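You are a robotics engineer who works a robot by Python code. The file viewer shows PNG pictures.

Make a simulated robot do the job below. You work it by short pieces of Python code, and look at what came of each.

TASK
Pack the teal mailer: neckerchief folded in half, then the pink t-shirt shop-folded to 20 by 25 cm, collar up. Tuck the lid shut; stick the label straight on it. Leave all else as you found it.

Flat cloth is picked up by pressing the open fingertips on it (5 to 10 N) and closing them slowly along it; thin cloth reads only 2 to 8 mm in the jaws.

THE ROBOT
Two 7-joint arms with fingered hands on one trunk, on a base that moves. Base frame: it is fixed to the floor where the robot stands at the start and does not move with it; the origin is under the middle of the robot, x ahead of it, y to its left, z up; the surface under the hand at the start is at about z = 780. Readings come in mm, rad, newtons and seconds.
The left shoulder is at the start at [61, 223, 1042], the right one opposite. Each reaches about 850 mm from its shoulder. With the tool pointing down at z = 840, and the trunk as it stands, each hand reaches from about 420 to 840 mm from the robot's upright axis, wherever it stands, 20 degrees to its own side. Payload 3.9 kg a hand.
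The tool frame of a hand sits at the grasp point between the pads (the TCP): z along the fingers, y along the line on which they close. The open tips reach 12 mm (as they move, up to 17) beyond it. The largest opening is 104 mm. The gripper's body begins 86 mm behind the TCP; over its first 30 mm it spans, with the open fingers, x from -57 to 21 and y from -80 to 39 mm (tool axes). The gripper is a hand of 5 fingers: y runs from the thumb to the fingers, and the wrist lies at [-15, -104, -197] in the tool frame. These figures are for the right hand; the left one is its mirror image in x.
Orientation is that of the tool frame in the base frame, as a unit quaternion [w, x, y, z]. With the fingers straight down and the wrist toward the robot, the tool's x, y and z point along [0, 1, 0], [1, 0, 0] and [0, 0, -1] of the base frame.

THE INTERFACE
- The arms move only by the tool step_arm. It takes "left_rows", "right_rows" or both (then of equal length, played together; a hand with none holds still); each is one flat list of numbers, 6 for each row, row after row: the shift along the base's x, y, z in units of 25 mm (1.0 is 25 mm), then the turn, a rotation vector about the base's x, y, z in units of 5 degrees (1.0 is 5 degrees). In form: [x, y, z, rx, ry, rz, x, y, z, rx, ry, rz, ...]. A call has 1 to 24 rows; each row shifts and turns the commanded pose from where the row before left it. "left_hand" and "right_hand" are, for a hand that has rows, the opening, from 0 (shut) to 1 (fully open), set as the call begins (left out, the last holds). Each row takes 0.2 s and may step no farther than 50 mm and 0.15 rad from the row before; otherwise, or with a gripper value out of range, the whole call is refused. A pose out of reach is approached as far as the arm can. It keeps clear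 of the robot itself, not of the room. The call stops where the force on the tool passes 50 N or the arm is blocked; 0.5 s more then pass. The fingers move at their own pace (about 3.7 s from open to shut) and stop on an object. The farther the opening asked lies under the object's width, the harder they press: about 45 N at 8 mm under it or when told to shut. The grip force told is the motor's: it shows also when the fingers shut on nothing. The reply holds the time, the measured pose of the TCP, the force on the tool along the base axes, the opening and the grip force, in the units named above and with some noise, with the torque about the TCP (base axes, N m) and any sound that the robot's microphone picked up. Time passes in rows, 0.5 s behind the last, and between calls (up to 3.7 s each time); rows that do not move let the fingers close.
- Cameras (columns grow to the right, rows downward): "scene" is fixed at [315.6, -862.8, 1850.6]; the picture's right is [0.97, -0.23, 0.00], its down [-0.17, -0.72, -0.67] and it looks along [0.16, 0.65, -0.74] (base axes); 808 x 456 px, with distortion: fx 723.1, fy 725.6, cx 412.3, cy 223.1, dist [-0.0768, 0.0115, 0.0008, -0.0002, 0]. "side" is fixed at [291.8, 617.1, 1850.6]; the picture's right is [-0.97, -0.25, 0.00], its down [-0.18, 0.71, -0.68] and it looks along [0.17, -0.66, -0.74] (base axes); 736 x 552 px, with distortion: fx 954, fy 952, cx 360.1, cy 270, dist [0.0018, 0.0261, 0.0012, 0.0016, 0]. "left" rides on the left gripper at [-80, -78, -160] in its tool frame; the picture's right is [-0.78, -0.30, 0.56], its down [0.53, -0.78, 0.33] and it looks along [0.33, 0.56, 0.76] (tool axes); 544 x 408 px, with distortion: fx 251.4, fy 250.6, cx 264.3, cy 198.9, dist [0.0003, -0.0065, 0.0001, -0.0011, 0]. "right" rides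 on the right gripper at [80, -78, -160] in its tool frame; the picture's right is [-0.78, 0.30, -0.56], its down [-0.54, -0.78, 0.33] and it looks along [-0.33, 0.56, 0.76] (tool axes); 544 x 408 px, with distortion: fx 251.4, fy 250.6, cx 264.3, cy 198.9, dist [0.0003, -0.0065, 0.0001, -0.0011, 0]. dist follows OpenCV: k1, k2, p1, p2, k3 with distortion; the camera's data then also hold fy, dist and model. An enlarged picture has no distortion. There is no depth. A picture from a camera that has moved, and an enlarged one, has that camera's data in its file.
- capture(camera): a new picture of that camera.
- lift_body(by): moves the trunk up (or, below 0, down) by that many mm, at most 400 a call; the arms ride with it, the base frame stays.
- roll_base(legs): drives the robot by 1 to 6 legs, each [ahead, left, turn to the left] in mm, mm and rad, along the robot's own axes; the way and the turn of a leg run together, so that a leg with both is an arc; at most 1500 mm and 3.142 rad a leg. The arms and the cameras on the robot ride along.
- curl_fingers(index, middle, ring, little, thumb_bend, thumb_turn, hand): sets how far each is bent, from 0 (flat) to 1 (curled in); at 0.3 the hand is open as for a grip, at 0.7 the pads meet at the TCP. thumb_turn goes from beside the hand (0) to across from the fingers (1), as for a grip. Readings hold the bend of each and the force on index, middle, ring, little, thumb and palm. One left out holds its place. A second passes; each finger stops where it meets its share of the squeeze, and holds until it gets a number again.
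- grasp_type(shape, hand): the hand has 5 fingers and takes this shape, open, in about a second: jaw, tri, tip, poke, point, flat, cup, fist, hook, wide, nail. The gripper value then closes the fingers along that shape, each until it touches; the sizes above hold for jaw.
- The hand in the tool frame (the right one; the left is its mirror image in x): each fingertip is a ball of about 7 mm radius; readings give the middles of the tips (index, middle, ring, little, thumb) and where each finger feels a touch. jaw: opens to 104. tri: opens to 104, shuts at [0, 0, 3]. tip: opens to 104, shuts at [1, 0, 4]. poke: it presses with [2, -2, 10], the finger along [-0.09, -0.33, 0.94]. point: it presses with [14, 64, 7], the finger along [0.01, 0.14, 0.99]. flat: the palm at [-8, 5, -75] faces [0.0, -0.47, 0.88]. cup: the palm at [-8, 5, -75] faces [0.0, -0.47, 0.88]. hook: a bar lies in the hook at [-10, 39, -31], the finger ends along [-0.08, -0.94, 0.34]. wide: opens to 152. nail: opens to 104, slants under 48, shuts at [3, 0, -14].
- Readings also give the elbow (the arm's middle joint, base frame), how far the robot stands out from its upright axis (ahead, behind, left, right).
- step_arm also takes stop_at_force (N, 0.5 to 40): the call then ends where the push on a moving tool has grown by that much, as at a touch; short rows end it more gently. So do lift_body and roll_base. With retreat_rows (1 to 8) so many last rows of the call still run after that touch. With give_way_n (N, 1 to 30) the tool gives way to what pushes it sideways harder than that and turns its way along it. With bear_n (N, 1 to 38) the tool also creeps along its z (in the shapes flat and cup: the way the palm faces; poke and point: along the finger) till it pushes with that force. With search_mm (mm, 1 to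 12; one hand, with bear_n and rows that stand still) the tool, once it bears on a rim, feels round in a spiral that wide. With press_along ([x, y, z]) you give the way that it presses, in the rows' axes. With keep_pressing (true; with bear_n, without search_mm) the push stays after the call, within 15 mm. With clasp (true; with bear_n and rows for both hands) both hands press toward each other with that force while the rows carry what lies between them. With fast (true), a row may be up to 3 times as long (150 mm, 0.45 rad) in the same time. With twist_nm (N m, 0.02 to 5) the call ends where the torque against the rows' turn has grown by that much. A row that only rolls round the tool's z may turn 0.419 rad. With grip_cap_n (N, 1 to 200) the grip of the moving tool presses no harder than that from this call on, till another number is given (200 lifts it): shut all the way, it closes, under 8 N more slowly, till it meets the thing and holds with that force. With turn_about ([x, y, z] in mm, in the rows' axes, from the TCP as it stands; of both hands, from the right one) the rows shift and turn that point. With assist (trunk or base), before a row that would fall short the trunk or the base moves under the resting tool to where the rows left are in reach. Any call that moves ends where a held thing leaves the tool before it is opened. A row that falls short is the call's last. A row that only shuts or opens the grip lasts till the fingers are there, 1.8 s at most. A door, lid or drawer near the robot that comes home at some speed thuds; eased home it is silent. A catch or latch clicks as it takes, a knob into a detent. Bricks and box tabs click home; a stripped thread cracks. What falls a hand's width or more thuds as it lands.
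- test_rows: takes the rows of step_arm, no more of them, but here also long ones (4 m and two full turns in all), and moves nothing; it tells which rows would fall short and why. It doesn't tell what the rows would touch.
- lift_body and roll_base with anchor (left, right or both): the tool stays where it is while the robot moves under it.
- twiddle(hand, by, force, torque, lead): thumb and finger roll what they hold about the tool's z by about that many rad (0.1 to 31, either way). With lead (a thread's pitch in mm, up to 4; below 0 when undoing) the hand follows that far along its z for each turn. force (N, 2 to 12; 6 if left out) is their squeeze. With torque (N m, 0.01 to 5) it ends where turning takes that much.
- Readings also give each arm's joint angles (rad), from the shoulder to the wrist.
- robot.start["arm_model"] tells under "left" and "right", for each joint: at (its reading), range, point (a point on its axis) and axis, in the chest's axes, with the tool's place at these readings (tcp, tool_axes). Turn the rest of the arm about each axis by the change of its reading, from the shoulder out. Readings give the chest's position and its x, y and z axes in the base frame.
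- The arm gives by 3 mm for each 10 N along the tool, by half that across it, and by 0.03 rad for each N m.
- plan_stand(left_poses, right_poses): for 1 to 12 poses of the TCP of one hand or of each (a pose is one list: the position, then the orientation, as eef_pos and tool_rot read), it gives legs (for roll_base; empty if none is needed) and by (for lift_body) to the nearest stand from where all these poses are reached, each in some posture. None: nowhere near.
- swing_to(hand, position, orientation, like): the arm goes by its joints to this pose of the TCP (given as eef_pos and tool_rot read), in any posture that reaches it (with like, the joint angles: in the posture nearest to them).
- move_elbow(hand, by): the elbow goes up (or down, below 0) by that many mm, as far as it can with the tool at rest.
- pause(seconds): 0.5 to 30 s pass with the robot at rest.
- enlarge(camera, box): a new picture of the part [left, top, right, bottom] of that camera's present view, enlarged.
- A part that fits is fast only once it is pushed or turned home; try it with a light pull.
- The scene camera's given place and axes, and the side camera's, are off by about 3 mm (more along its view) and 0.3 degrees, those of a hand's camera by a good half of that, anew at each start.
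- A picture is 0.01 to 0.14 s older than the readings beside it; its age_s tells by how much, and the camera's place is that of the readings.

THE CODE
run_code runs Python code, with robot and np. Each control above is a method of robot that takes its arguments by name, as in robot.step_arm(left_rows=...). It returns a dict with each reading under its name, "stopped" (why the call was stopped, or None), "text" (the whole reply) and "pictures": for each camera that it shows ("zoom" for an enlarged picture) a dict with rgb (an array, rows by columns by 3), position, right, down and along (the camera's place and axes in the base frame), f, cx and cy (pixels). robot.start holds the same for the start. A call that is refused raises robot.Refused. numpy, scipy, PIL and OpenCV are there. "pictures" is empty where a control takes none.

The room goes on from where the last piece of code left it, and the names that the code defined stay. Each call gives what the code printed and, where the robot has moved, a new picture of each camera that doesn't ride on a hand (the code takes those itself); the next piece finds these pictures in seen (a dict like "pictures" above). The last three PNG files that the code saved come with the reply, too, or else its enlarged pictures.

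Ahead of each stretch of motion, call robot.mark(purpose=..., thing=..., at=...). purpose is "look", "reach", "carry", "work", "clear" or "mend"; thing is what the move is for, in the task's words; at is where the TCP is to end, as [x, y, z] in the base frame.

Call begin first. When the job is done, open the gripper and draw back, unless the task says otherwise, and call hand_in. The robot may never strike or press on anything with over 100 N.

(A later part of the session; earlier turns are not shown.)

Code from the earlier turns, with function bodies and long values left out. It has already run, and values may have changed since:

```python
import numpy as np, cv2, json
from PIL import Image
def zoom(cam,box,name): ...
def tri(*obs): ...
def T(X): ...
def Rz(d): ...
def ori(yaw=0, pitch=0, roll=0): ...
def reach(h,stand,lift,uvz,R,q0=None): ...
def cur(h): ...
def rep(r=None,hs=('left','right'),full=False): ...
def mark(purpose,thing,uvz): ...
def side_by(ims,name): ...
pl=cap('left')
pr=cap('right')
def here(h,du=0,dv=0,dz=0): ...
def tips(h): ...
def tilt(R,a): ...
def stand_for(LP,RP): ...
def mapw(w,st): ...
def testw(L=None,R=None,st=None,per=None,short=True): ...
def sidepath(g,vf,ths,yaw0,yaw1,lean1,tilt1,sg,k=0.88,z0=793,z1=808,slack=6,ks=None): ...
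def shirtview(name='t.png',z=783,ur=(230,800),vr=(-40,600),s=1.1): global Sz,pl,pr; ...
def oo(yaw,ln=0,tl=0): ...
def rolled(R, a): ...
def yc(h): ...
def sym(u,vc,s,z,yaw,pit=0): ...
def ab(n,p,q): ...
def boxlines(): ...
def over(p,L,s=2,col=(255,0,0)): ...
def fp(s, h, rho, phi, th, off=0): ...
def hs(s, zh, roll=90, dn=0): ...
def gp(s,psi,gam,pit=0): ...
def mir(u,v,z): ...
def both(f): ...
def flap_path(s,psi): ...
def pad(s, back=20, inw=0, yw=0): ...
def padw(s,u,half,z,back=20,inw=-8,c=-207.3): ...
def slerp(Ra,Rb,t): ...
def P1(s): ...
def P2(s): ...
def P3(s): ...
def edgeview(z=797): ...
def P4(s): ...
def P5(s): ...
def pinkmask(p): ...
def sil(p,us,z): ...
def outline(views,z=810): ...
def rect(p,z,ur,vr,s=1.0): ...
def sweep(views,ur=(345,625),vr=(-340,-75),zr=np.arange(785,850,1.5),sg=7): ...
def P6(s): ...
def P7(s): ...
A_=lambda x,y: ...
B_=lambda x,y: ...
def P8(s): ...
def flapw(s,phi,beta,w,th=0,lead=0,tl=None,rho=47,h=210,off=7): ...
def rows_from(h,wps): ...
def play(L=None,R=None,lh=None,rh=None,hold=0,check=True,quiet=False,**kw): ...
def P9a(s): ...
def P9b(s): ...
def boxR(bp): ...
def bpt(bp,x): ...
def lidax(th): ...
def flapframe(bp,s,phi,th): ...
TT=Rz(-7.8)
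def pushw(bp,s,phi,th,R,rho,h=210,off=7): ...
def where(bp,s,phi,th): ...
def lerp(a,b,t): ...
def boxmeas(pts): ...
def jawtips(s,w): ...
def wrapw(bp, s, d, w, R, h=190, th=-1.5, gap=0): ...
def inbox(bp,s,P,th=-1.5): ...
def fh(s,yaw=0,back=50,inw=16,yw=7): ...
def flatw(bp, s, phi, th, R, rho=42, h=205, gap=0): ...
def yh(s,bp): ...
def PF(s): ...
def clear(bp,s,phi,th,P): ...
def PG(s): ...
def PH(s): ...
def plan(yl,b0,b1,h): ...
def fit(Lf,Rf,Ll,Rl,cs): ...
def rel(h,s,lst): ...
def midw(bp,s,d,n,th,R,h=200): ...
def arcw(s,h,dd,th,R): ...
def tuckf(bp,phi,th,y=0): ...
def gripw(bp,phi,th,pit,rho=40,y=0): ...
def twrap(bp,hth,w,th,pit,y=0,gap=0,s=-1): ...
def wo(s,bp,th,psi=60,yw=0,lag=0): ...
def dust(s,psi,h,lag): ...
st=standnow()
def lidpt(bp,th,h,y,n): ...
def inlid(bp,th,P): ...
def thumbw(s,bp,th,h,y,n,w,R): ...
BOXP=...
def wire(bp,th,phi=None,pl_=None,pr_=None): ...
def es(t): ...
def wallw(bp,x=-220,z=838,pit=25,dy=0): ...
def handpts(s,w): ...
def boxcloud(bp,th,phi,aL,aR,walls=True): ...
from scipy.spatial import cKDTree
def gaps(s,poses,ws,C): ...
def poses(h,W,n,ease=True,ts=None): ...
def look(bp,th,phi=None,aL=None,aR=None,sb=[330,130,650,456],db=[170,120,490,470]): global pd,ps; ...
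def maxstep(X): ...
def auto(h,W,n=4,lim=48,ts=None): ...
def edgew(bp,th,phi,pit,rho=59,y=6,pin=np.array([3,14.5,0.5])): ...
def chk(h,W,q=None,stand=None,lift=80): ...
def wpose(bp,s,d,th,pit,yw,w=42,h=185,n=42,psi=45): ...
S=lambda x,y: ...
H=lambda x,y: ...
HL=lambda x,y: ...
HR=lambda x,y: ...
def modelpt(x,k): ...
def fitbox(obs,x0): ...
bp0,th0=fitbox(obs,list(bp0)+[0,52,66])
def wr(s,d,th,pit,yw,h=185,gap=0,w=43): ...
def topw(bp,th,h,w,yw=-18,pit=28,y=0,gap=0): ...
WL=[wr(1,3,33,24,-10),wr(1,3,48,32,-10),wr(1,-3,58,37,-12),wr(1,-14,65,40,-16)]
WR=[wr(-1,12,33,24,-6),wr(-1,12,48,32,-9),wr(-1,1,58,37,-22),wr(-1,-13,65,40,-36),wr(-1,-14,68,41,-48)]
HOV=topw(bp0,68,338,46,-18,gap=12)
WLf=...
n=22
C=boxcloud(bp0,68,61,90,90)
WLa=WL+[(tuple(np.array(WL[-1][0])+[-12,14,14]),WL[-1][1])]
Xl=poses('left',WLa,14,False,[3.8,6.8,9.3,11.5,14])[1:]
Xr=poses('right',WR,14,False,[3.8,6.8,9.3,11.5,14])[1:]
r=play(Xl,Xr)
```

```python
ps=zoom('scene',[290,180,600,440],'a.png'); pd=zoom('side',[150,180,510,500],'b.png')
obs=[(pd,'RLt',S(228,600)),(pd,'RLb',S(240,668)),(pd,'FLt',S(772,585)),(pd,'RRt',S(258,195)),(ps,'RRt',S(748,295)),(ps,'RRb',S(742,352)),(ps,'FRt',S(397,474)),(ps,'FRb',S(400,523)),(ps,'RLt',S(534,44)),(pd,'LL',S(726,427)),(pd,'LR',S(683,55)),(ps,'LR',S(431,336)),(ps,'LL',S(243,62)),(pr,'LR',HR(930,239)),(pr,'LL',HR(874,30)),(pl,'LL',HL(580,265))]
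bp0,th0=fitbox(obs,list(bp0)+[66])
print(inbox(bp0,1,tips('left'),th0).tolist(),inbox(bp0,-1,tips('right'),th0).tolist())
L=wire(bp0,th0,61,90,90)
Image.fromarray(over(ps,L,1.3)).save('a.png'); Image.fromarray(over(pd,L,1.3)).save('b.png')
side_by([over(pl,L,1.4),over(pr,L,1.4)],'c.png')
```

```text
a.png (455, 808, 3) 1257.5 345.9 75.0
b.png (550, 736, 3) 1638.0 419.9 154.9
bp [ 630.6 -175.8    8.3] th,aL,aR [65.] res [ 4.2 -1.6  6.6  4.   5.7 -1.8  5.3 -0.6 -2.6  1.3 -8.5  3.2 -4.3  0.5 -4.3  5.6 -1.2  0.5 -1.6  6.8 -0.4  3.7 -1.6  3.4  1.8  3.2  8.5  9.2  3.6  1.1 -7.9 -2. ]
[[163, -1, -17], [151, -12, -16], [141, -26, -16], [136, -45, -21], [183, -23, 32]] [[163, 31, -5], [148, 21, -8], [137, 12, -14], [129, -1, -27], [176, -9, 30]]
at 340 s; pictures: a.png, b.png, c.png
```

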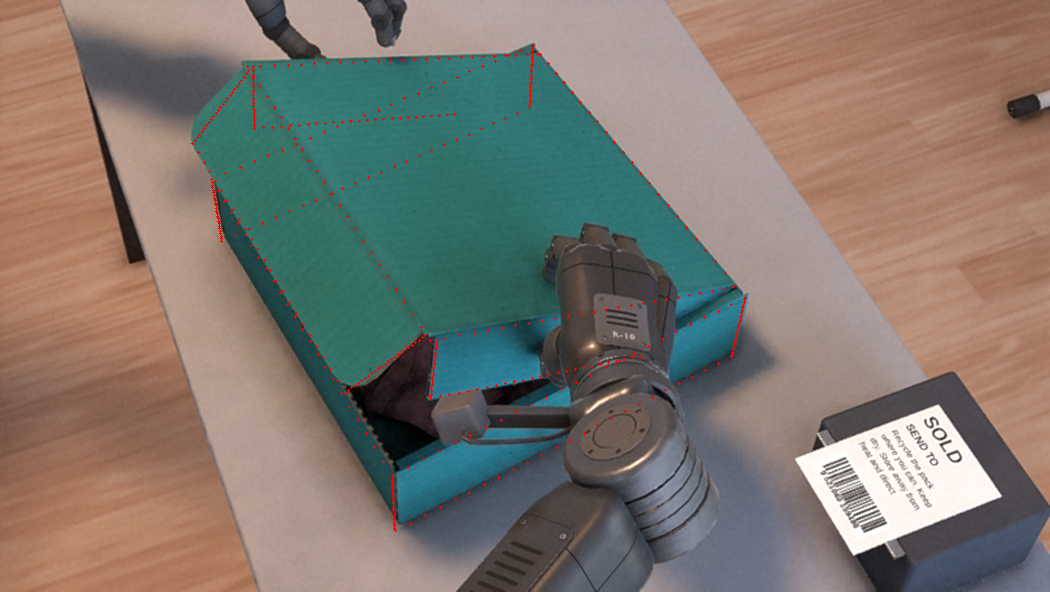

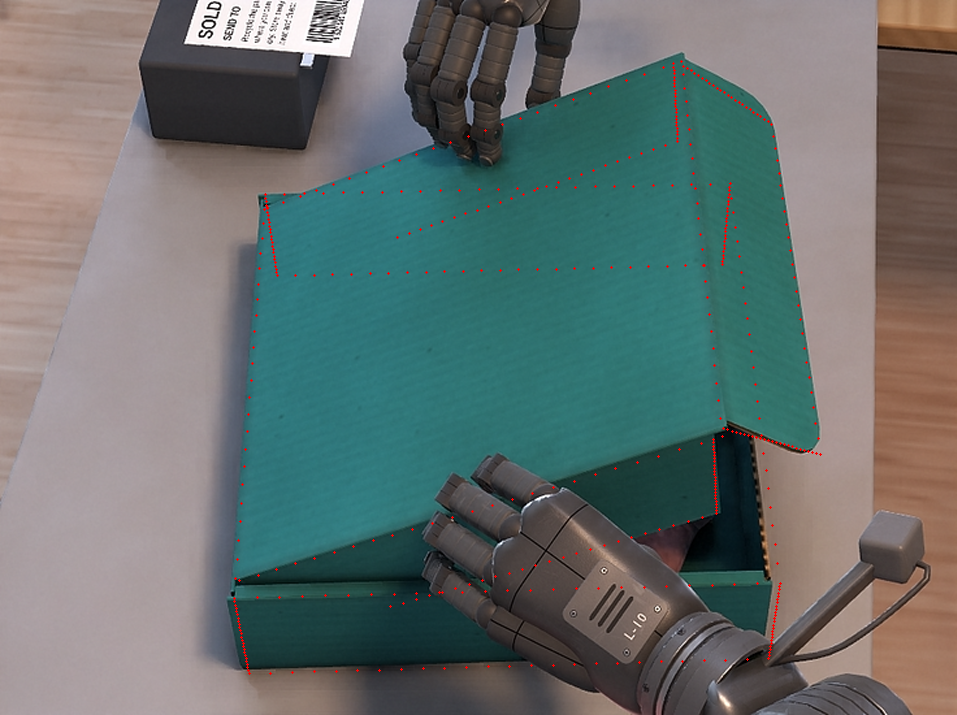

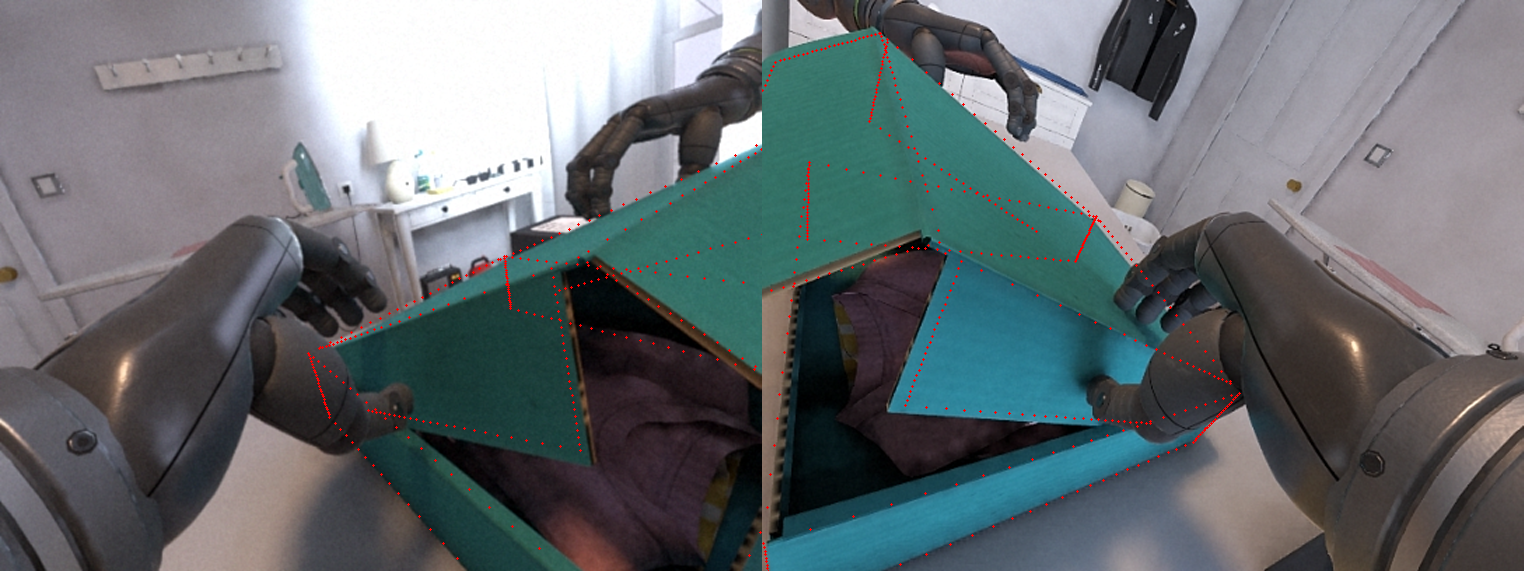

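```python
bp0,_=fitbox([o for o in obs if o[1] in BOXP],list(bp0)+[65])
def tobox(X,bp=None): 
    bp=bp or bp0; return (Rz(-bp[2])@(T(X)-np.array([bp[0],bp[1],0]))).round(1)
for k in ('LL','LR'):
    X,e=tri(*[(p,uv) for p,kk,uv in obs if kk==k]); b=tobox(X); print(k,b,e,'len',np.hypot(b[0],b[2]-859).round(1),'th',np.degrees(np.arctan2(-b[0],b[2]-859)).round(1))
z1=zoom('side',[400,330,500,470],'a.png'); z2=zoom('scene',[340,310,440,420],'b.png')
```

```text
bp [ 634.9 -175.2    8.4] th,aL,aR [65.] res [-1.8 -1.4  0.8  4.2 -0.3 -1.9 -0.1 -0.5  1.1 -0.6 -4.9  1.3  0.2 -1.5 -0.1  3.6  2.1 -0.9]
LL [-263.6  137.   980.6] [2.9, 3.2, 2.0, 2.4] len 290.3 th 65.2
LR [-262.5 -137.7  983. ] [0.6, 2.2, 2.7] len 290.3 th 64.7
a.png (550, 736, 3) 3745.7 15.4 -235.8
b.png (455, 808, 3) 2974.0 496.1 -356.6
at 340 s; pictures: a.png, b.png
```

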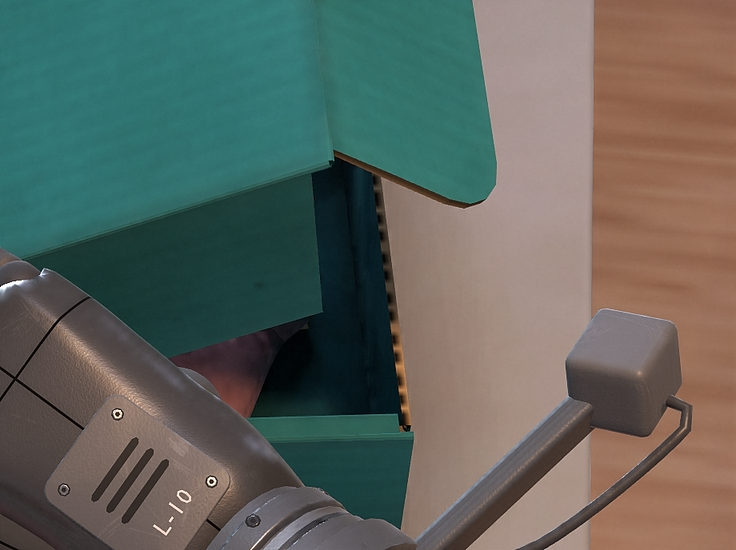

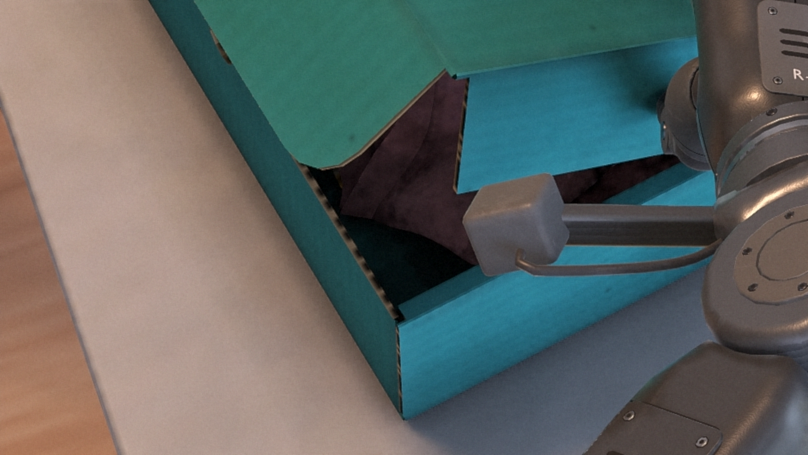

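```python
bpL=(630.9,-175.8,8.4); th0=65.2; yT=-62
TW=topw(bpL,66.5,326,44,-18,27,yT)
HOV=topw(bpL,65,338,44,-18,27,yT+14,gap=20)
p0=here('left')
WL=[(tuple(np.array(p0[0])+[-34,8,48]),slerp(p0[1],TW[1],0.3)),((362,-125,1030),slerp(p0[1],TW[1],0.72)),HOV,TW]
Xl=poses('left',WL,15,True,[3.2,7,12,15])[1:]
C=boxcloud(bpL,th0,61,90,90); print(maxstep(Xl),gaps(1,Xl,[44]*15,C))
print(inlid(bpL,66.5,np.array(TW[0])+jawtips(1,44)@(TT@TW[1]).T).tolist())
def stopw(bp,w=80,yw=45,lean_=18,z=838,gap=2,ty=-164):
    R=Rz(bp[2])@tilt(ori(yw,0,0),lean_); t=jawtips(-1,w)@(Rz(-bp[2])@TT@R).T
    return (tuple(bpt(bp,[6+7+gap-t[:4,0].min(),ty-t[4,1],z-t[0,2]])),R)
SW=stopw(bpL); print(np.round(SW[0]),((np.array(SW[0])+jawtips(-1,80)@(TT@SW[1]).T-[bpL[0],bpL[1],0])@Rz(bpL[2])).round().tolist())
P,rr=handpts(-1,80); print((cKDTree(boxcloud(bpL,66.5,61,90,90)).query(np.array(SW[0])+P@(TT@SW[1]).T)[0]-rr).round())
chk('right',[SW]); chk('left',[TW,topw(bpL,67,280,44,-18,27,yT),topw(bpL,80,280,44,-18,36,yT)])
r=robot.test_rows(left_rows=rows_from('left',Xl+[topw(bpL,67,280,44,-18,27,yT),topw(bpL,80,280,44,-18,36,yT)])); print(r['text'][:300])
```

```text
(np.float64(57.060494214473835), np.float64(6.077364388619077)) [(13, 0), (18, 0), (23, 16), (26, 16), (27, 16), (11, 16), (32, 16), (39, 16), (39, 16), (30, 4), (21, 4), (13, 4), (5, 4), (0, 4), (-5, 4)]
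[[292, -84, -7], [287, -68, -9], [285, -51, -13], [290, -36, -24], [326, -62, 36]]
[ 636. -307.  832.] [[15.0, -93.0, 838.0], [26.0, -105.0, 841.0], [37.0, -117.0, 848.0], [43.0, -126.0, 864.0], [-45.0, -164.0, 819.0]]
[ 5.  4. 13. 20. 17. 15. 23. 28. 28. 27. 34. 36. 33. 38. 44. 43.  8. 10. 12. 10. 24. 25. 27. 36. 39. 47. 47. 55. 65. 48. 63. -6. 33.]
  right [ 636. -307.  832.] [ 1.36  0.4  -1.37  0.75  1.73 -0.6  -0.8 ] 0.1 0.0 elbow [ 250. -517. 1045.] wrist [ 529. -408. 1000.]
  left [ 355. -287.  972.] [ 1.03  0.01 -1.15  2.   -0.03 -1.71  1.01] 0.0 0.0 elbow [170.  19. 946.] wrist [ 178. -242. 1100.]
  left [ 396. -281.  952.] [ 1.03  0.05 -1.14  1.88 -0.01 -1.55  1.  ] 0.0 0.0 elbow [168.  31. 945.] wrist [ 219. -236. 1080.]
  left [ 384. -282.  894.] [ 0.88  0.13 -1.29  1.9  -0.32 -1.39  1.16] 0.0 0.0 elbow [134.  52. 906.] wrist [ 189. -234.  992.]
every row is in reach
left fingertips at the last pose, as now bent (base frame): [[443.0, -235.0, 907.0], [444.0, -218.0, 908.0], [443.0, -201.0, 911.0], [438.0, -185.0, 922.0], [396.0, -227.0, 875.0]]
at 340 s; pictures: scene, side
```

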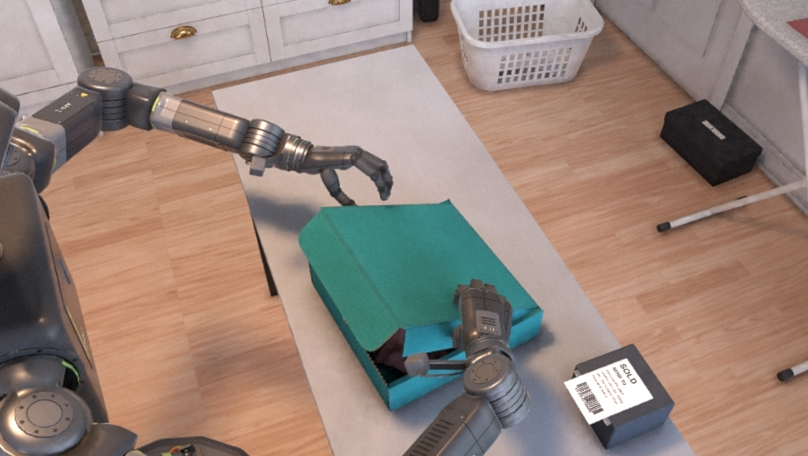

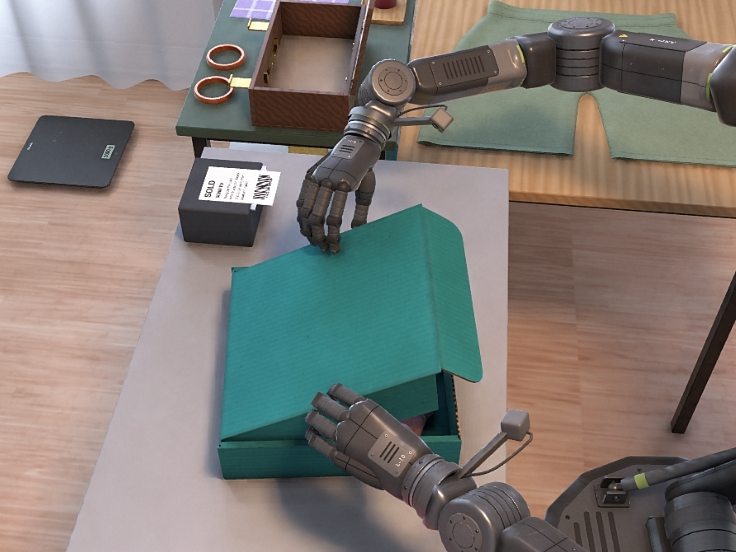

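```python
def stopw(bp,w=80,yw=45,roll=28,lean_=15,z=838,gap=2,ty=-165):
    R=Rz(bp[2])@tilt(ori(yw,0,roll),lean_); t=jawtips(-1,w)@(Rz(-bp[2])@TT@R).T
    return (tuple(bpt(bp,[6+7+gap-t[:4,0].min(),ty-t[4,1],z-t[0,2]])),R)
Cb=boxcloud(bpL,66.5,61,90,90)
for yw,roll,ln,z in ((45,28,15,838),(50,25,18,838),(50,20,15,840),(55,15,18,840)):
    SW=stopw(bpL,80,yw,roll,ln,z); print(np.round(SW[0]),((np.array(SW[0])+jawtips(-1,80)@(TT@SW[1]).T-[bpL[0],bpL[1],0])@Rz(bpL[2])).round().tolist())
    P,rr=handpts(-1,80); print((cKDTree(Cb).query(np.array(SW[0])+P@(TT@SW[1]).T)[0]-rr).round()); chk('right',[SW])
wT=56
TW=topw(bpL,66.5,324,wT,-18,18,yT)
HOV=topw(bpL,65,334,wT,-18,18,yT+14,gap=22)
WL=[(tuple(np.array(p0[0])+[-34,12,52]),slerp(p0[1],TW[1],0.3)),((364,-122,1030),slerp(p0[1],TW[1],0.72)),HOV,TW]
Xl=auto('left',WL,14,ts=[3.2,7,12,15])
print(len(Xl),gaps(1,Xl,[wT]*len(Xl),C))
for th,h,pit in ((66.5,324,18),(67,280,18),(80,280,28)):
    X=topw(bpL,th,h,wT,-18,pit,yT); print(inlid(bpL,th,np.array(X[0])+jawtips(1,wT)@(TT@X[1]).T).tolist())
r=robot.test_rows(left_rows=rows_from('left',Xl+[topw(bpL,67,280,wT,-18,18,yT),topw(bpL,80,280,wT,-18,28,yT)])); print(r['text'][:100])
```

```text
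[ 638. -308.  831.] [[15.0, -94.0, 838.0], [27.0, -104.0, 833.0], [40.0, -116.0, 831.0], [52.0, -129.0, 840.0], [-46.0, -165.0, 820.0]]
[  5.  12.  24.  29.  18.  25.  32.  32.  31.  37.  43.  37.  42.  48.  54.  45.   9.  17.  25.  30.  39.  54.  72.  39.  61.  85.  46.  66.  92. 102. 130.  71. 105.]
  right [ 638. -308.  831.] [ 1.42  0.17 -1.19  0.09  2.12 -1.15 -1.13] 49.7 2.6 elbow [ 263. -442. 1061.] wrist [ 559. -455.  995.]
[ 641. -305.  831.] [[15.0, -89.0, 838.0], [28.0, -98.0, 834.0], [42.0, -109.0, 835.0], [54.0, -120.0, 845.0], [-38.0, -165.0, 819.0]]
[  6.  10.  22.  29.  19.  23.  31.  32.  32.  37.  43.  40.  44.  49.  54.  47.   9.  17.  24.  27.  38.  51.  68.  41.  60.  81.  47.  65.  89.  97. 124.  62.  98.]
  right [ 641. -305.  831.] [ 1.42  0.15 -1.18  0.09  2.1  -1.14 -1.24] 47.5 2.4 elbow [ 264. -438. 1062.] wrist [ 560. -446.  998.]
[ 640. -305.  835.] [[15.0, -89.0, 840.0], [28.0, -99.0, 837.0], [42.0, -110.0, 838.0], [53.0, -120.0, 849.0], [-39.0, -165.0, 824.0]]
[  6.  10.  22.  31.  18.  23.  32.  35.  32.  36.  43.  42.  44.  48.  54.  49.   9.  15.  21.  28.  41.  52.  67.  46.  62.  80.  50.  68.  92.  95. 122.  59.  95.]
  right [ 640. -305.  835.] [ 1.44  0.14 -1.21  0.09  2.07 -1.11 -1.22] 40.7 2.0 elbow [ 264. -434. 1067.] wrist [ 561. -439. 1007.]
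[ 643. -302.  835.] [[15.0, -84.0, 840.0], [29.0, -93.0, 840.0], [43.0, -103.0, 843.0], [54.0, -112.0, 856.0], [-32.0, -165.0, 824.0]]
[  5.   7.  19.  29.  19.  21.  30.  35.  33.  35.  42.  42.  44.  47.  53.  51.   9.  14.  20.  24.  39.  47.  60.  47.  59.  75.  54.  69.  88.  87. 112.  44.  84.]
  right [ 643. -302.  835.] [ 1.44  0.13 -1.2   0.09  2.03 -1.07 -1.35] 32.1 1.4 elbow [ 264. -429. 1068.] wrist [ 562. -429. 1009.]
18 [(18, 0), (23, 0), (26, 16), (30, 16), (33, 16), (33, 16), (18, 16), (27, 16), (39, 16), (41, 16), (37, 16), (28, 0), (19, 0), (11, 0), (5, 0), (0, 0), (-3, 0), (-5, 0)]
[[275, -88, -7], [270, -72, -9], [268, -56, -14], [272, -42, -26], [324, -62, 37]]
[[231, -88, -7], [226, -72, -9], [223, -56, -13], [227, -42, -26], [280, -62, 37]]
[[228, -87, -7], [223, -71, -8], [220, -54, -11], [223, -39, -23], [280, -62, 35]]
every row is in reach
left fingertips at the last pose, as now bent (base frame): [[452.0, -235.0, 9
at 340 s; pictures: scene, side
```

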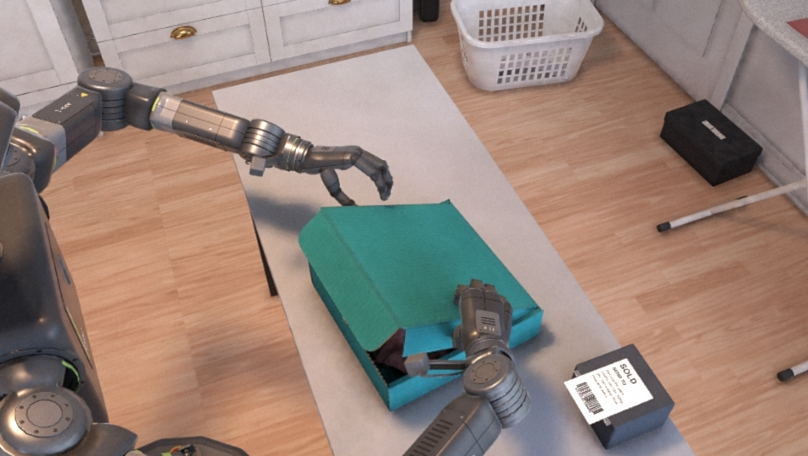

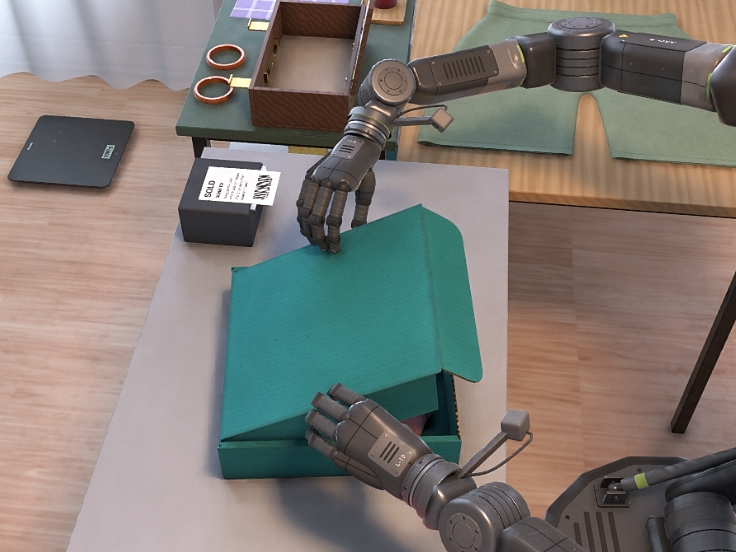

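```python
tr=cKDTree(Cb); P,rr=handpts(-1,80); res=[]
for yw in (30,38,45,52):
  for roll in (8,15,22,30):
    for ln in (20,25,30,35):
        SW=stopw(bpL,80,yw,roll,ln,840); d=tr.query(np.array(SW[0])+P@(TT@SW[1]).T)[0]-rr
        q,ep,er,pts=reach('right',st,80,SW[0],SW[1],np.array([1.36,0.4,-1.37,0.75,1.73,-0.6,-0.8]))
        t=(np.array(SW[0])+jawtips(-1,80)@(TT@SW[1]).T-[bpL[0],bpL[1],0])@Rz(bpL[2])
        if ep<1 and q[3]>0.5 and d[-2]>18: res.append((yw,roll,ln,round(q[3],2),d[:4].round().tolist(),int(d[16:].min()),int(d[-2]),t[[0,4]].round().tolist()))
for r_ in res: print(r_)
```

```text
at 340 s; pictures: none, as the robot has not moved
```

```python
for yw in (20,30,45):
  for roll in (8,20,35):
    for ln in (15,22,30):
        SW=stopw(bpL,80,yw,roll,ln,840); d=tr.query(np.array(SW[0])+P@(TT@SW[1]).T)[0]-rr
        q,ep,er,pts=reach('right',st,80,SW[0],SW[1],np.array([1.36,0.4,-1.37,0.75,1.73,-0.6,-0.8]))
        t=(np.array(SW[0])+jawtips(-1,80)@(TT@SW[1]).T-[bpL[0],bpL[1],0])@Rz(bpL[2])
        print(yw,roll,ln,round(ep),round(q[3],2),pts[5].round(),d[:4].round().tolist(),int(d[16:].min()),int(d[-2]),t[[0,4]].round().tolist())
```

```text
20 8 15 0 0.93 [ 508. -421.  997.] [5.0, 8.0, 20.0, 25.0] 8 17 [[15.0, -127.0, 840.0], [-69.0, -165.0, 818.0]]
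20 8 22 0 1.02 [ 491. -424.  975.] [5.0, 5.0, 17.0, 20.0] -8 -8 [[15.0, -127.0, 840.0], [-66.0, -165.0, 808.0]]
20 8 30 0 1.07 [ 474. -426.  947.] [5.0, 2.0, 14.0, 13.0] -6 -6 [[15.0, -127.0, 840.0], [-61.0, -165.0, 797.0]]
20 20 15 0 0.7 [ 530. -456.  986.] [5.0, 9.0, 20.0, 27.0] 8 34 [[15.0, -127.0, 840.0], [-69.0, -165.0, 816.0]]
20 20 22 0 0.81 [ 514. -458.  966.] [5.0, 7.0, 18.0, 22.0] 10 11 [[15.0, -127.0, 840.0], [-65.0, -165.0, 806.0]]
20 20 30 0 0.88 [ 498. -460.  941.] [5.0, 4.0, 15.0, 17.0] -2 -2 [[15.0, -127.0, 840.0], [-60.0, -165.0, 795.0]]
20 35 15 7 0.2 [ 549. -492.  963.] [5.0, 10.0, 22.0, 25.0] 9 65 [[15.0, -128.0, 840.0], [-69.0, -165.0, 815.0]]
20 35 22 1 0.13 [ 544. -495.  945.] [5.0, 8.0, 19.0, 23.0] 9 51 [[15.0, -128.0, 840.0], [-65.0, -165.0, 805.0]]
20 35 30 0 0.37 [ 531. -498.  924.] [5.0, 5.0, 16.0, 21.0] 9 42 [[15.0, -128.0, 840.0], [-59.0, -165.0, 794.0]]
30 8 15 0 0.77 [ 527. -424. 1002.] [5.0, 7.0, 20.0, 26.0] 8 18 [[15.0, -112.0, 840.0], [-62.0, -165.0, 820.0]]
30 8 22 0 0.89 [ 509. -427.  982.] [5.0, 5.0, 17.0, 21.0] -7 -7 [[15.0, -112.0, 840.0], [-59.0, -165.0, 810.0]]
30 8 30 0 0.98 [ 491. -430.  956.] [5.0, 2.0, 14.0, 15.0] -15 -15 [[15.0, -112.0, 840.0], [-54.0, -165.0, 801.0]]
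30 20 15 0 0.35 [ 555. -455.  993.] [6.0, 9.0, 22.0, 27.0] 8 40 [[15.0, -113.0, 840.0], [-61.0, -165.0, 818.0]]
30 20 22 0 0.59 [ 537. -457.  976.] [6.0, 7.0, 19.0, 23.0] 11 18 [[15.0, -113.0, 840.0], [-58.0, -165.0, 809.0]]
30 20 30 0 0.72 [ 520. -460.  954.] [6.0, 4.0, 16.0, 18.0] 3 3 [[15.0, -113.0, 840.0], [-53.0, -165.0, 799.0]]
30 35 15 36 0.37 [ 548. -480.  973.] [6.0, 12.0, 24.0, 25.0] 8 74 [[15.0, -113.0, 840.0], [-61.0, -165.0, 817.0]]
30 35 22 27 0.37 [ 544. -484.  960.] [6.0, 10.0, 21.0, 23.0] 10 59 [[15.0, -113.0, 840.0], [-58.0, -165.0, 808.0]]
30 35 30 16 0.33 [ 540. -488.  942.] [6.0, 7.0, 18.0, 20.0] 8 47 [[15.0, -113.0, 840.0], [-53.0, -165.0, 798.0]]
45 8 15 0 0.29 [ 560. -424. 1010.] [5.0, 7.0, 19.0, 28.0] 8 24 [[15.0, -94.0, 840.0], [-46.0, -165.0, 824.0]]
45 8 22 0 0.61 [ 540. -427.  995.] [5.0, 4.0, 16.0, 23.0] 0 0 [[15.0, -94.0, 840.0], [-43.0, -165.0, 817.0]]
45 8 30 0 0.77 [ 521. -430.  973.] [5.0, 2.0, 13.0, 17.0] -13 -13 [[15.0, -94.0, 840.0], [-40.0, -165.0, 809.0]]
45 20 15 34 0.37 [ 556. -442. 1003.] [5.0, 10.0, 22.0, 30.0] 8 54 [[15.0, -94.0, 840.0], [-46.0, -165.0, 823.0]]
45 20 22 18 0.36 [ 554. -447.  991.] [5.0, 7.0, 19.0, 27.0] 9 34 [[15.0, -94.0, 840.0], [-43.0, -165.0, 815.0]]
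45 20 30 1 0.13 [ 554. -453.  975.] [5.0, 4.0, 16.0, 22.0] 10 16 [[15.0, -94.0, 840.0], [-39.0, -165.0, 808.0]]
45 35 15 72 0.37 [ 553. -463.  992.] [5.0, 14.0, 27.0, 31.0] 8 87 [[15.0, -94.0, 840.0], [-46.0, -165.0, 821.0]]
45 35 22 60 0.37 [ 551. -465.  982.] [5.0, 11.0, 24.0, 28.0] 9 72 [[15.0, -94.0, 840.0], [-43.0, -165.0, 814.0]]
45 35 30 48 0.37 [ 547. -468.  970.] [5.0, 9.0, 20.0, 25.0] 9 57 [[15.0, -94.0, 840.0], [-39.0, -165.0, 806.0]]
at 340 s; pictures: none, as the robot has not moved
```

```python
SW=stopw(bpL,95,35,11,15,840); P,rr=handpts(-1,95); print((tr.query(np.array(SW[0])+P@(TT@SW[1]).T)[0]-rr).round()); chk('right',[SW])
print(((np.array(SW[0])+jawtips(-1,95)@(TT@SW[1]).T-[bpL[0],bpL[1],0])@Rz(bpL[2])).round().tolist())
yT=-72
TW=topw(bpL,66.3,324,wT,-18,18,yT)
HOV=topw(bpL,65,334,wT,-18,18,yT+14,gap=22)
WL=[(tuple(np.array(p0[0])+[-34,12,52]),slerp(p0[1],TW[1],0.3)),((364,-122,1030),slerp(p0[1],TW[1],0.72)),HOV,TW]
Xl=auto('left',WL,14,ts=[3.2,7,12.5,15])
print(len(Xl),gaps(1,Xl,[wT]*len(Xl),C))
pr_,Rr_=cur('right'); PR_,rR=handpts(-1,41); PR_=np.array([T(pr_+Rr_@x) for x in PR_]); PL_,rL=handpts(1,wT)
print('hand to hand',min((np.linalg.norm((np.array(x[0])+PL_@(TT@x[1]).T)[:,None]-PR_[None],axis=2)-rL[:,None]-rR[None]).min() for x in Xl))
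mark('reach','mailer lid: tuck flap',TW[0])
r=play(Xl,None,lh=wT/104); rep(None,['right'])
look(bpL,66.3,61,90,90,sb=[290,180,600,440],db=[150,150,510,500])
print(inlid(bpL,66.3,tips('left')).tolist())
```

```text
[ 5.  8. 20. 25. 15. 18. 27. 29. 25. 28. 35. 31. 31. 35. 43. 35.  9. 13. 17. 17. 29. 33. 41. 36. 47. 59. 47. 62. 76. 64. 82. 21. 55.]
  right [ 625. -312.  832.] [ 1.37  0.39 -1.34  0.65  1.86 -0.71 -0.7 ] 0.1 0.0 elbow [ 251. -514. 1047.] wrist [ 538. -429. 1002.]
[[15.0, -97.0, 840.0], [25.0, -111.0, 839.0], [35.0, -125.0, 842.0], [42.0, -138.0, 855.0], [-69.0, -165.0, 817.0]]
18 [(18, 0), (23, 0), (26, 16), (30, 16), (33, 16), (33, 16), (18, 16), (27, 16), (39, 16), (41, 16), (39, 16), (32, 0), (23, 0), (15, 0), (8, 0), (2, 0), (-2, 0), (-5, 0)]
hand to hand 82.46803905582065
t 344.9 stopped: None
   left_touch : [[-7.3, 31.6, 9.4], None, None, None, None]
   left joints allow a turn about the tool's z of : [4.014, -1.745]
  left [ 366.1 -298.1  968.7] ypr [-9.8 18.   0.1] F [ 0.3 -0.   0.9] w 58.0 grip 0.1 ff [1.0, 0.1, 0.1, 0.0, 0.0, 0.0] elbow [ 219.   46. 1086.]
  right [ 495.5 -329.4  921. ] ypr [65.8 29.  12.8] F [-0.3  0.5 -0.1] w 42.1 grip 0.1 ff [0.1, 0.0, 0.0, 0.0, 0.1, 0.0] elbow [ 180. -643. 1033.]
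a.png (455, 808, 3) 1257.5 345.9 75.0
b.png (550, 736, 3) 1497.2 415.4 188.9
[[274, -99, -7], [270, -82, -9], [267, -66, -15], [270, -53, -26], [324, -72, 37]]
at 345 s; pictures: scene, side, a.png, b.png, c.png
```

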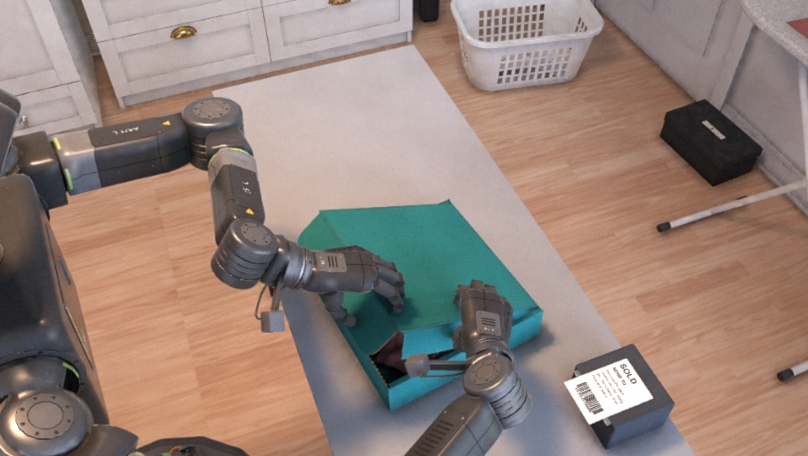

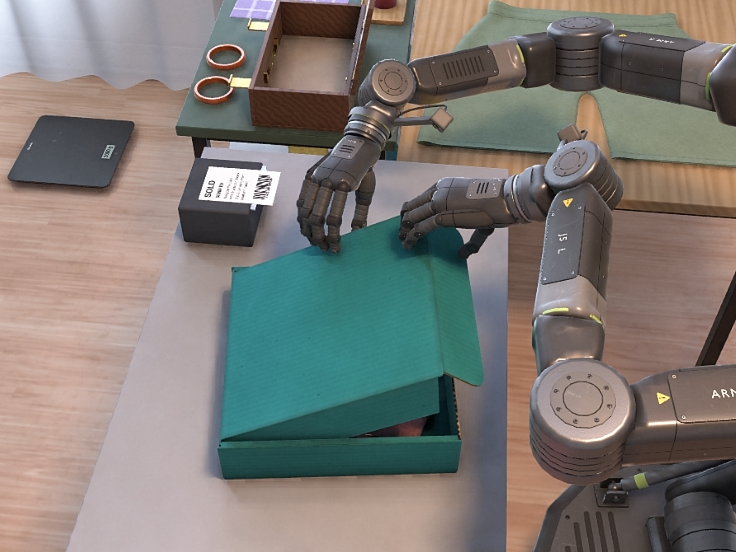

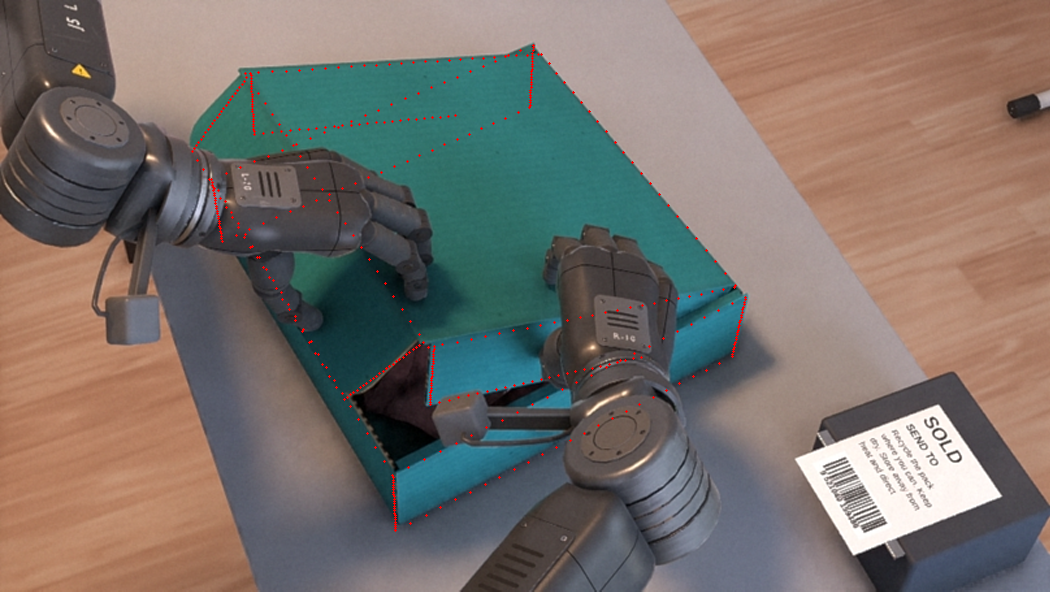

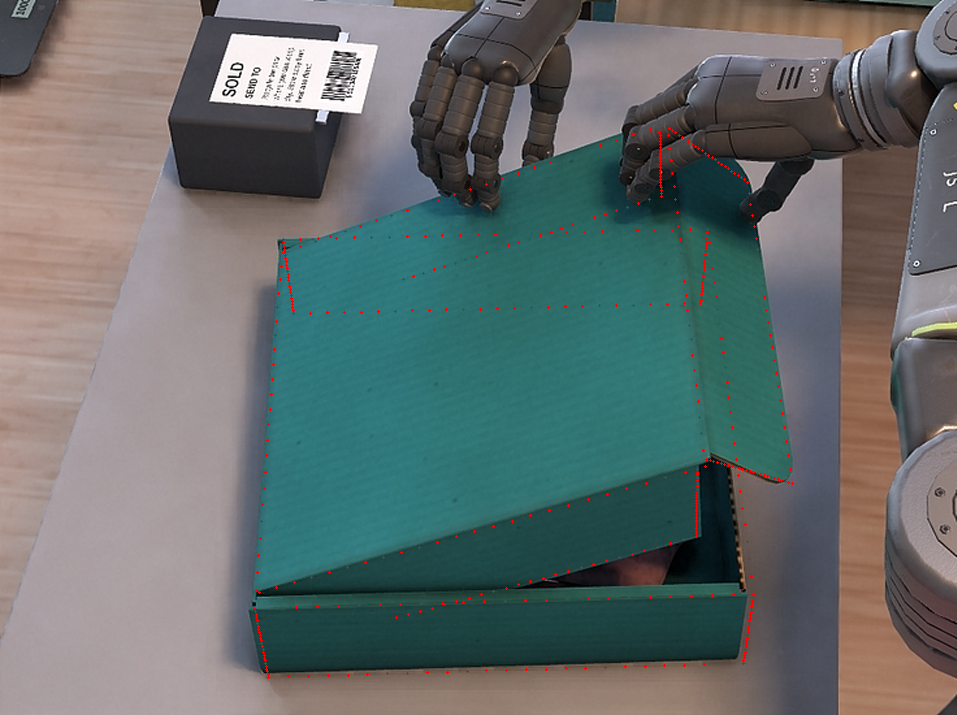

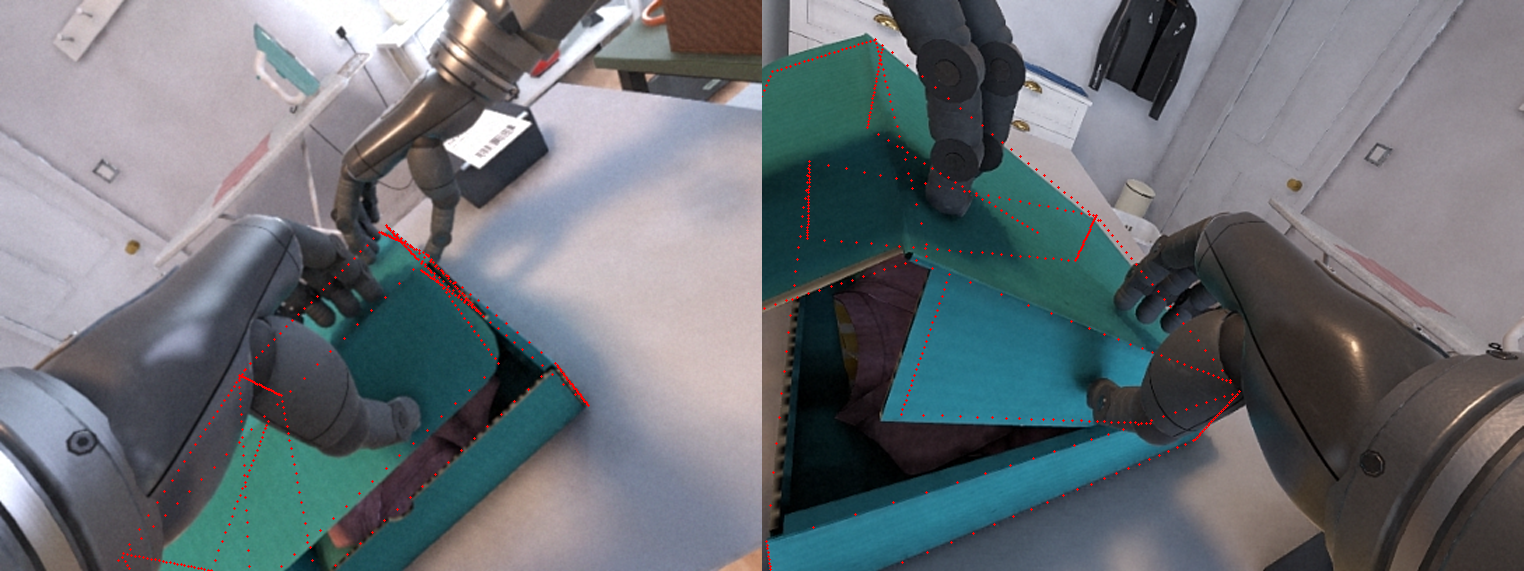

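```python
q0=here('right'); ex=boxR(bpL)@np.array([1.,0,0]); ey=boxR(bpL)@np.array([0,1.,0])
WR=[(tuple(np.array(q0[0])+ex*45-ey*8+[0,0,8]),slerp(q0[1],SW[1],0.3)),(tuple(np.array(SW[0])+ex*2-ey*6+[0,0,52]),slerp(q0[1],SW[1],0.92)),(tuple(np.array(SW[0])+ex*4-ey*3+[0,0,18]),SW[1]),SW]
Xr=poses('right',WR,12,True,[3,7,9.5,12])[1:]
Cb=boxcloud(bpL,66.3,61,90,90); print(maxstep(Xr),gaps(-1,Xr,[min(95,42+5.6*(i+1)) for i in range(12)],Cb))
Xl=[here('left')]*10+[topw(bpL,66.3+0.7*f,324+(278-324)*f,wT,-18,18,yT) for f in [es((i+1)/8) for i in range(8)]]
Xr+=[Xr[-1]]*6
r=robot.test_rows(left_rows=rows_from('left',Xl),right_rows=rows_from('right',Xr)); print(r['text'][:200])
```

```text
(np.float64(46.824245856180056), np.float64(6.613945857236307)) [(6, 0), (12, 16), (16, 16), (20, 16), (23, 16), (23, 16), (10, 16), (6, 0), (9, 0), (8, 0), (6, 0), (5, 0)]
every row is in reach
left fingertips at the last pose, as now bent (base frame): [[478.0, -242.0, 954.0], [477.0, -225.0, 954.0], [477.0, -208.0, 959.0], [476.0, -194.0, 971.0], [409.0, -234.0, 933.0
at 345 s; pictures: scene, side
```

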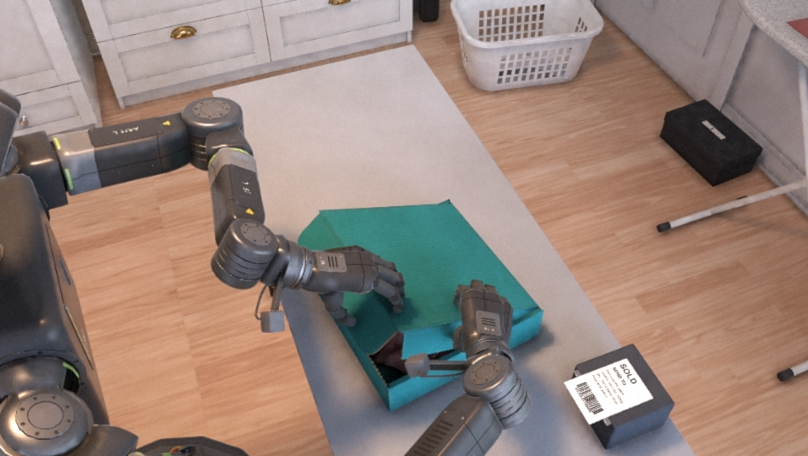

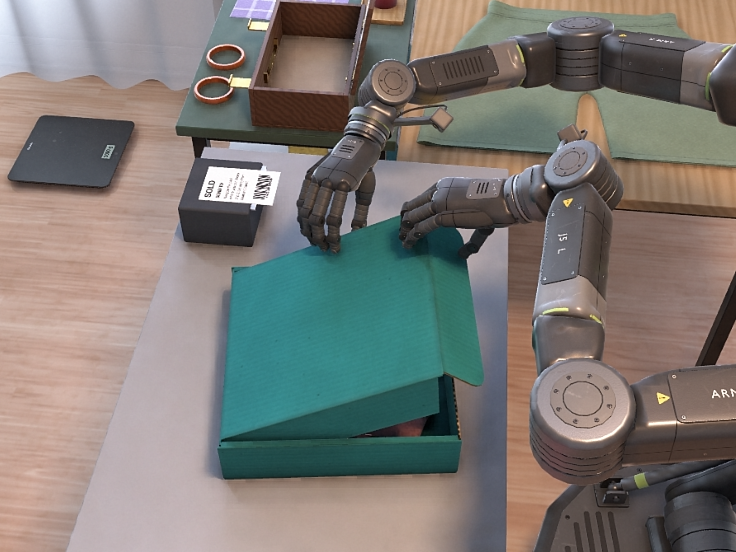

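```python
mark('work','mailer lid: bend the tuck flap in, mailer steadied at the rear',Xl[-1][0])
r=play(Xl,Xr,rh=95/104,check=False)
look(bpL,67,108,90,90,sb=[290,180,600,440],db=[150,150,510,500])
print(inlid(bpL,67,tips('left')).tolist(), ((tips('right')-[bpL[0],bpL[1],0])@Rz(bpL[2])).round().tolist())
```

```text
t 349.0 stopped: None
   left_touch : [[-7.3, 27.7, 8.8], None, None, None, [1.3, -33.5, 5.4]]
   right_touch : [[10.2, 47.2, -10.4], None, None, None, None]
   left joints allow a turn about the tool's z of : [2.967, -1.745]
   right joints allow a turn about the tool's z of : [0.175, -0.175]
  left [ 405.4 -292.6  948.5] ypr [-9.9 17.9 -0. ] F [-4.5 -0.7  3.1] w 54.0 grip 1.3 ff [1.1, 0.0, 0.0, 0.1, 4.7, 0.1] elbow [ 218.   51. 1079.]
  right [ 626.2 -312.   832.4] ypr [44.8 12.3  2.6] F [2.7 0.9 0.3] w 94.3 grip 0.0 ff [3.1, 0.0, 0.0, 0.0, 0.0, 0.1] elbow [ 250. -516. 1046.]
a.png (455, 808, 3) 1257.5 345.9 75.0
b.png (550, 736, 3) 1497.2 415.4 188.9
[[232, -99, -6], [227, -82, -8], [227, -64, -11], [229, -50, -23], [281, -73, 38]] [[17.0, -98.0, 842.0], [27.0, -111.0, 840.0], [35.0, -124.0, 842.0], [41.0, -139.0, 859.0], [-68.0, -166.0, 818.0]]
at 349 s; pictures: scene, side, a.png, b.png, c.png
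```

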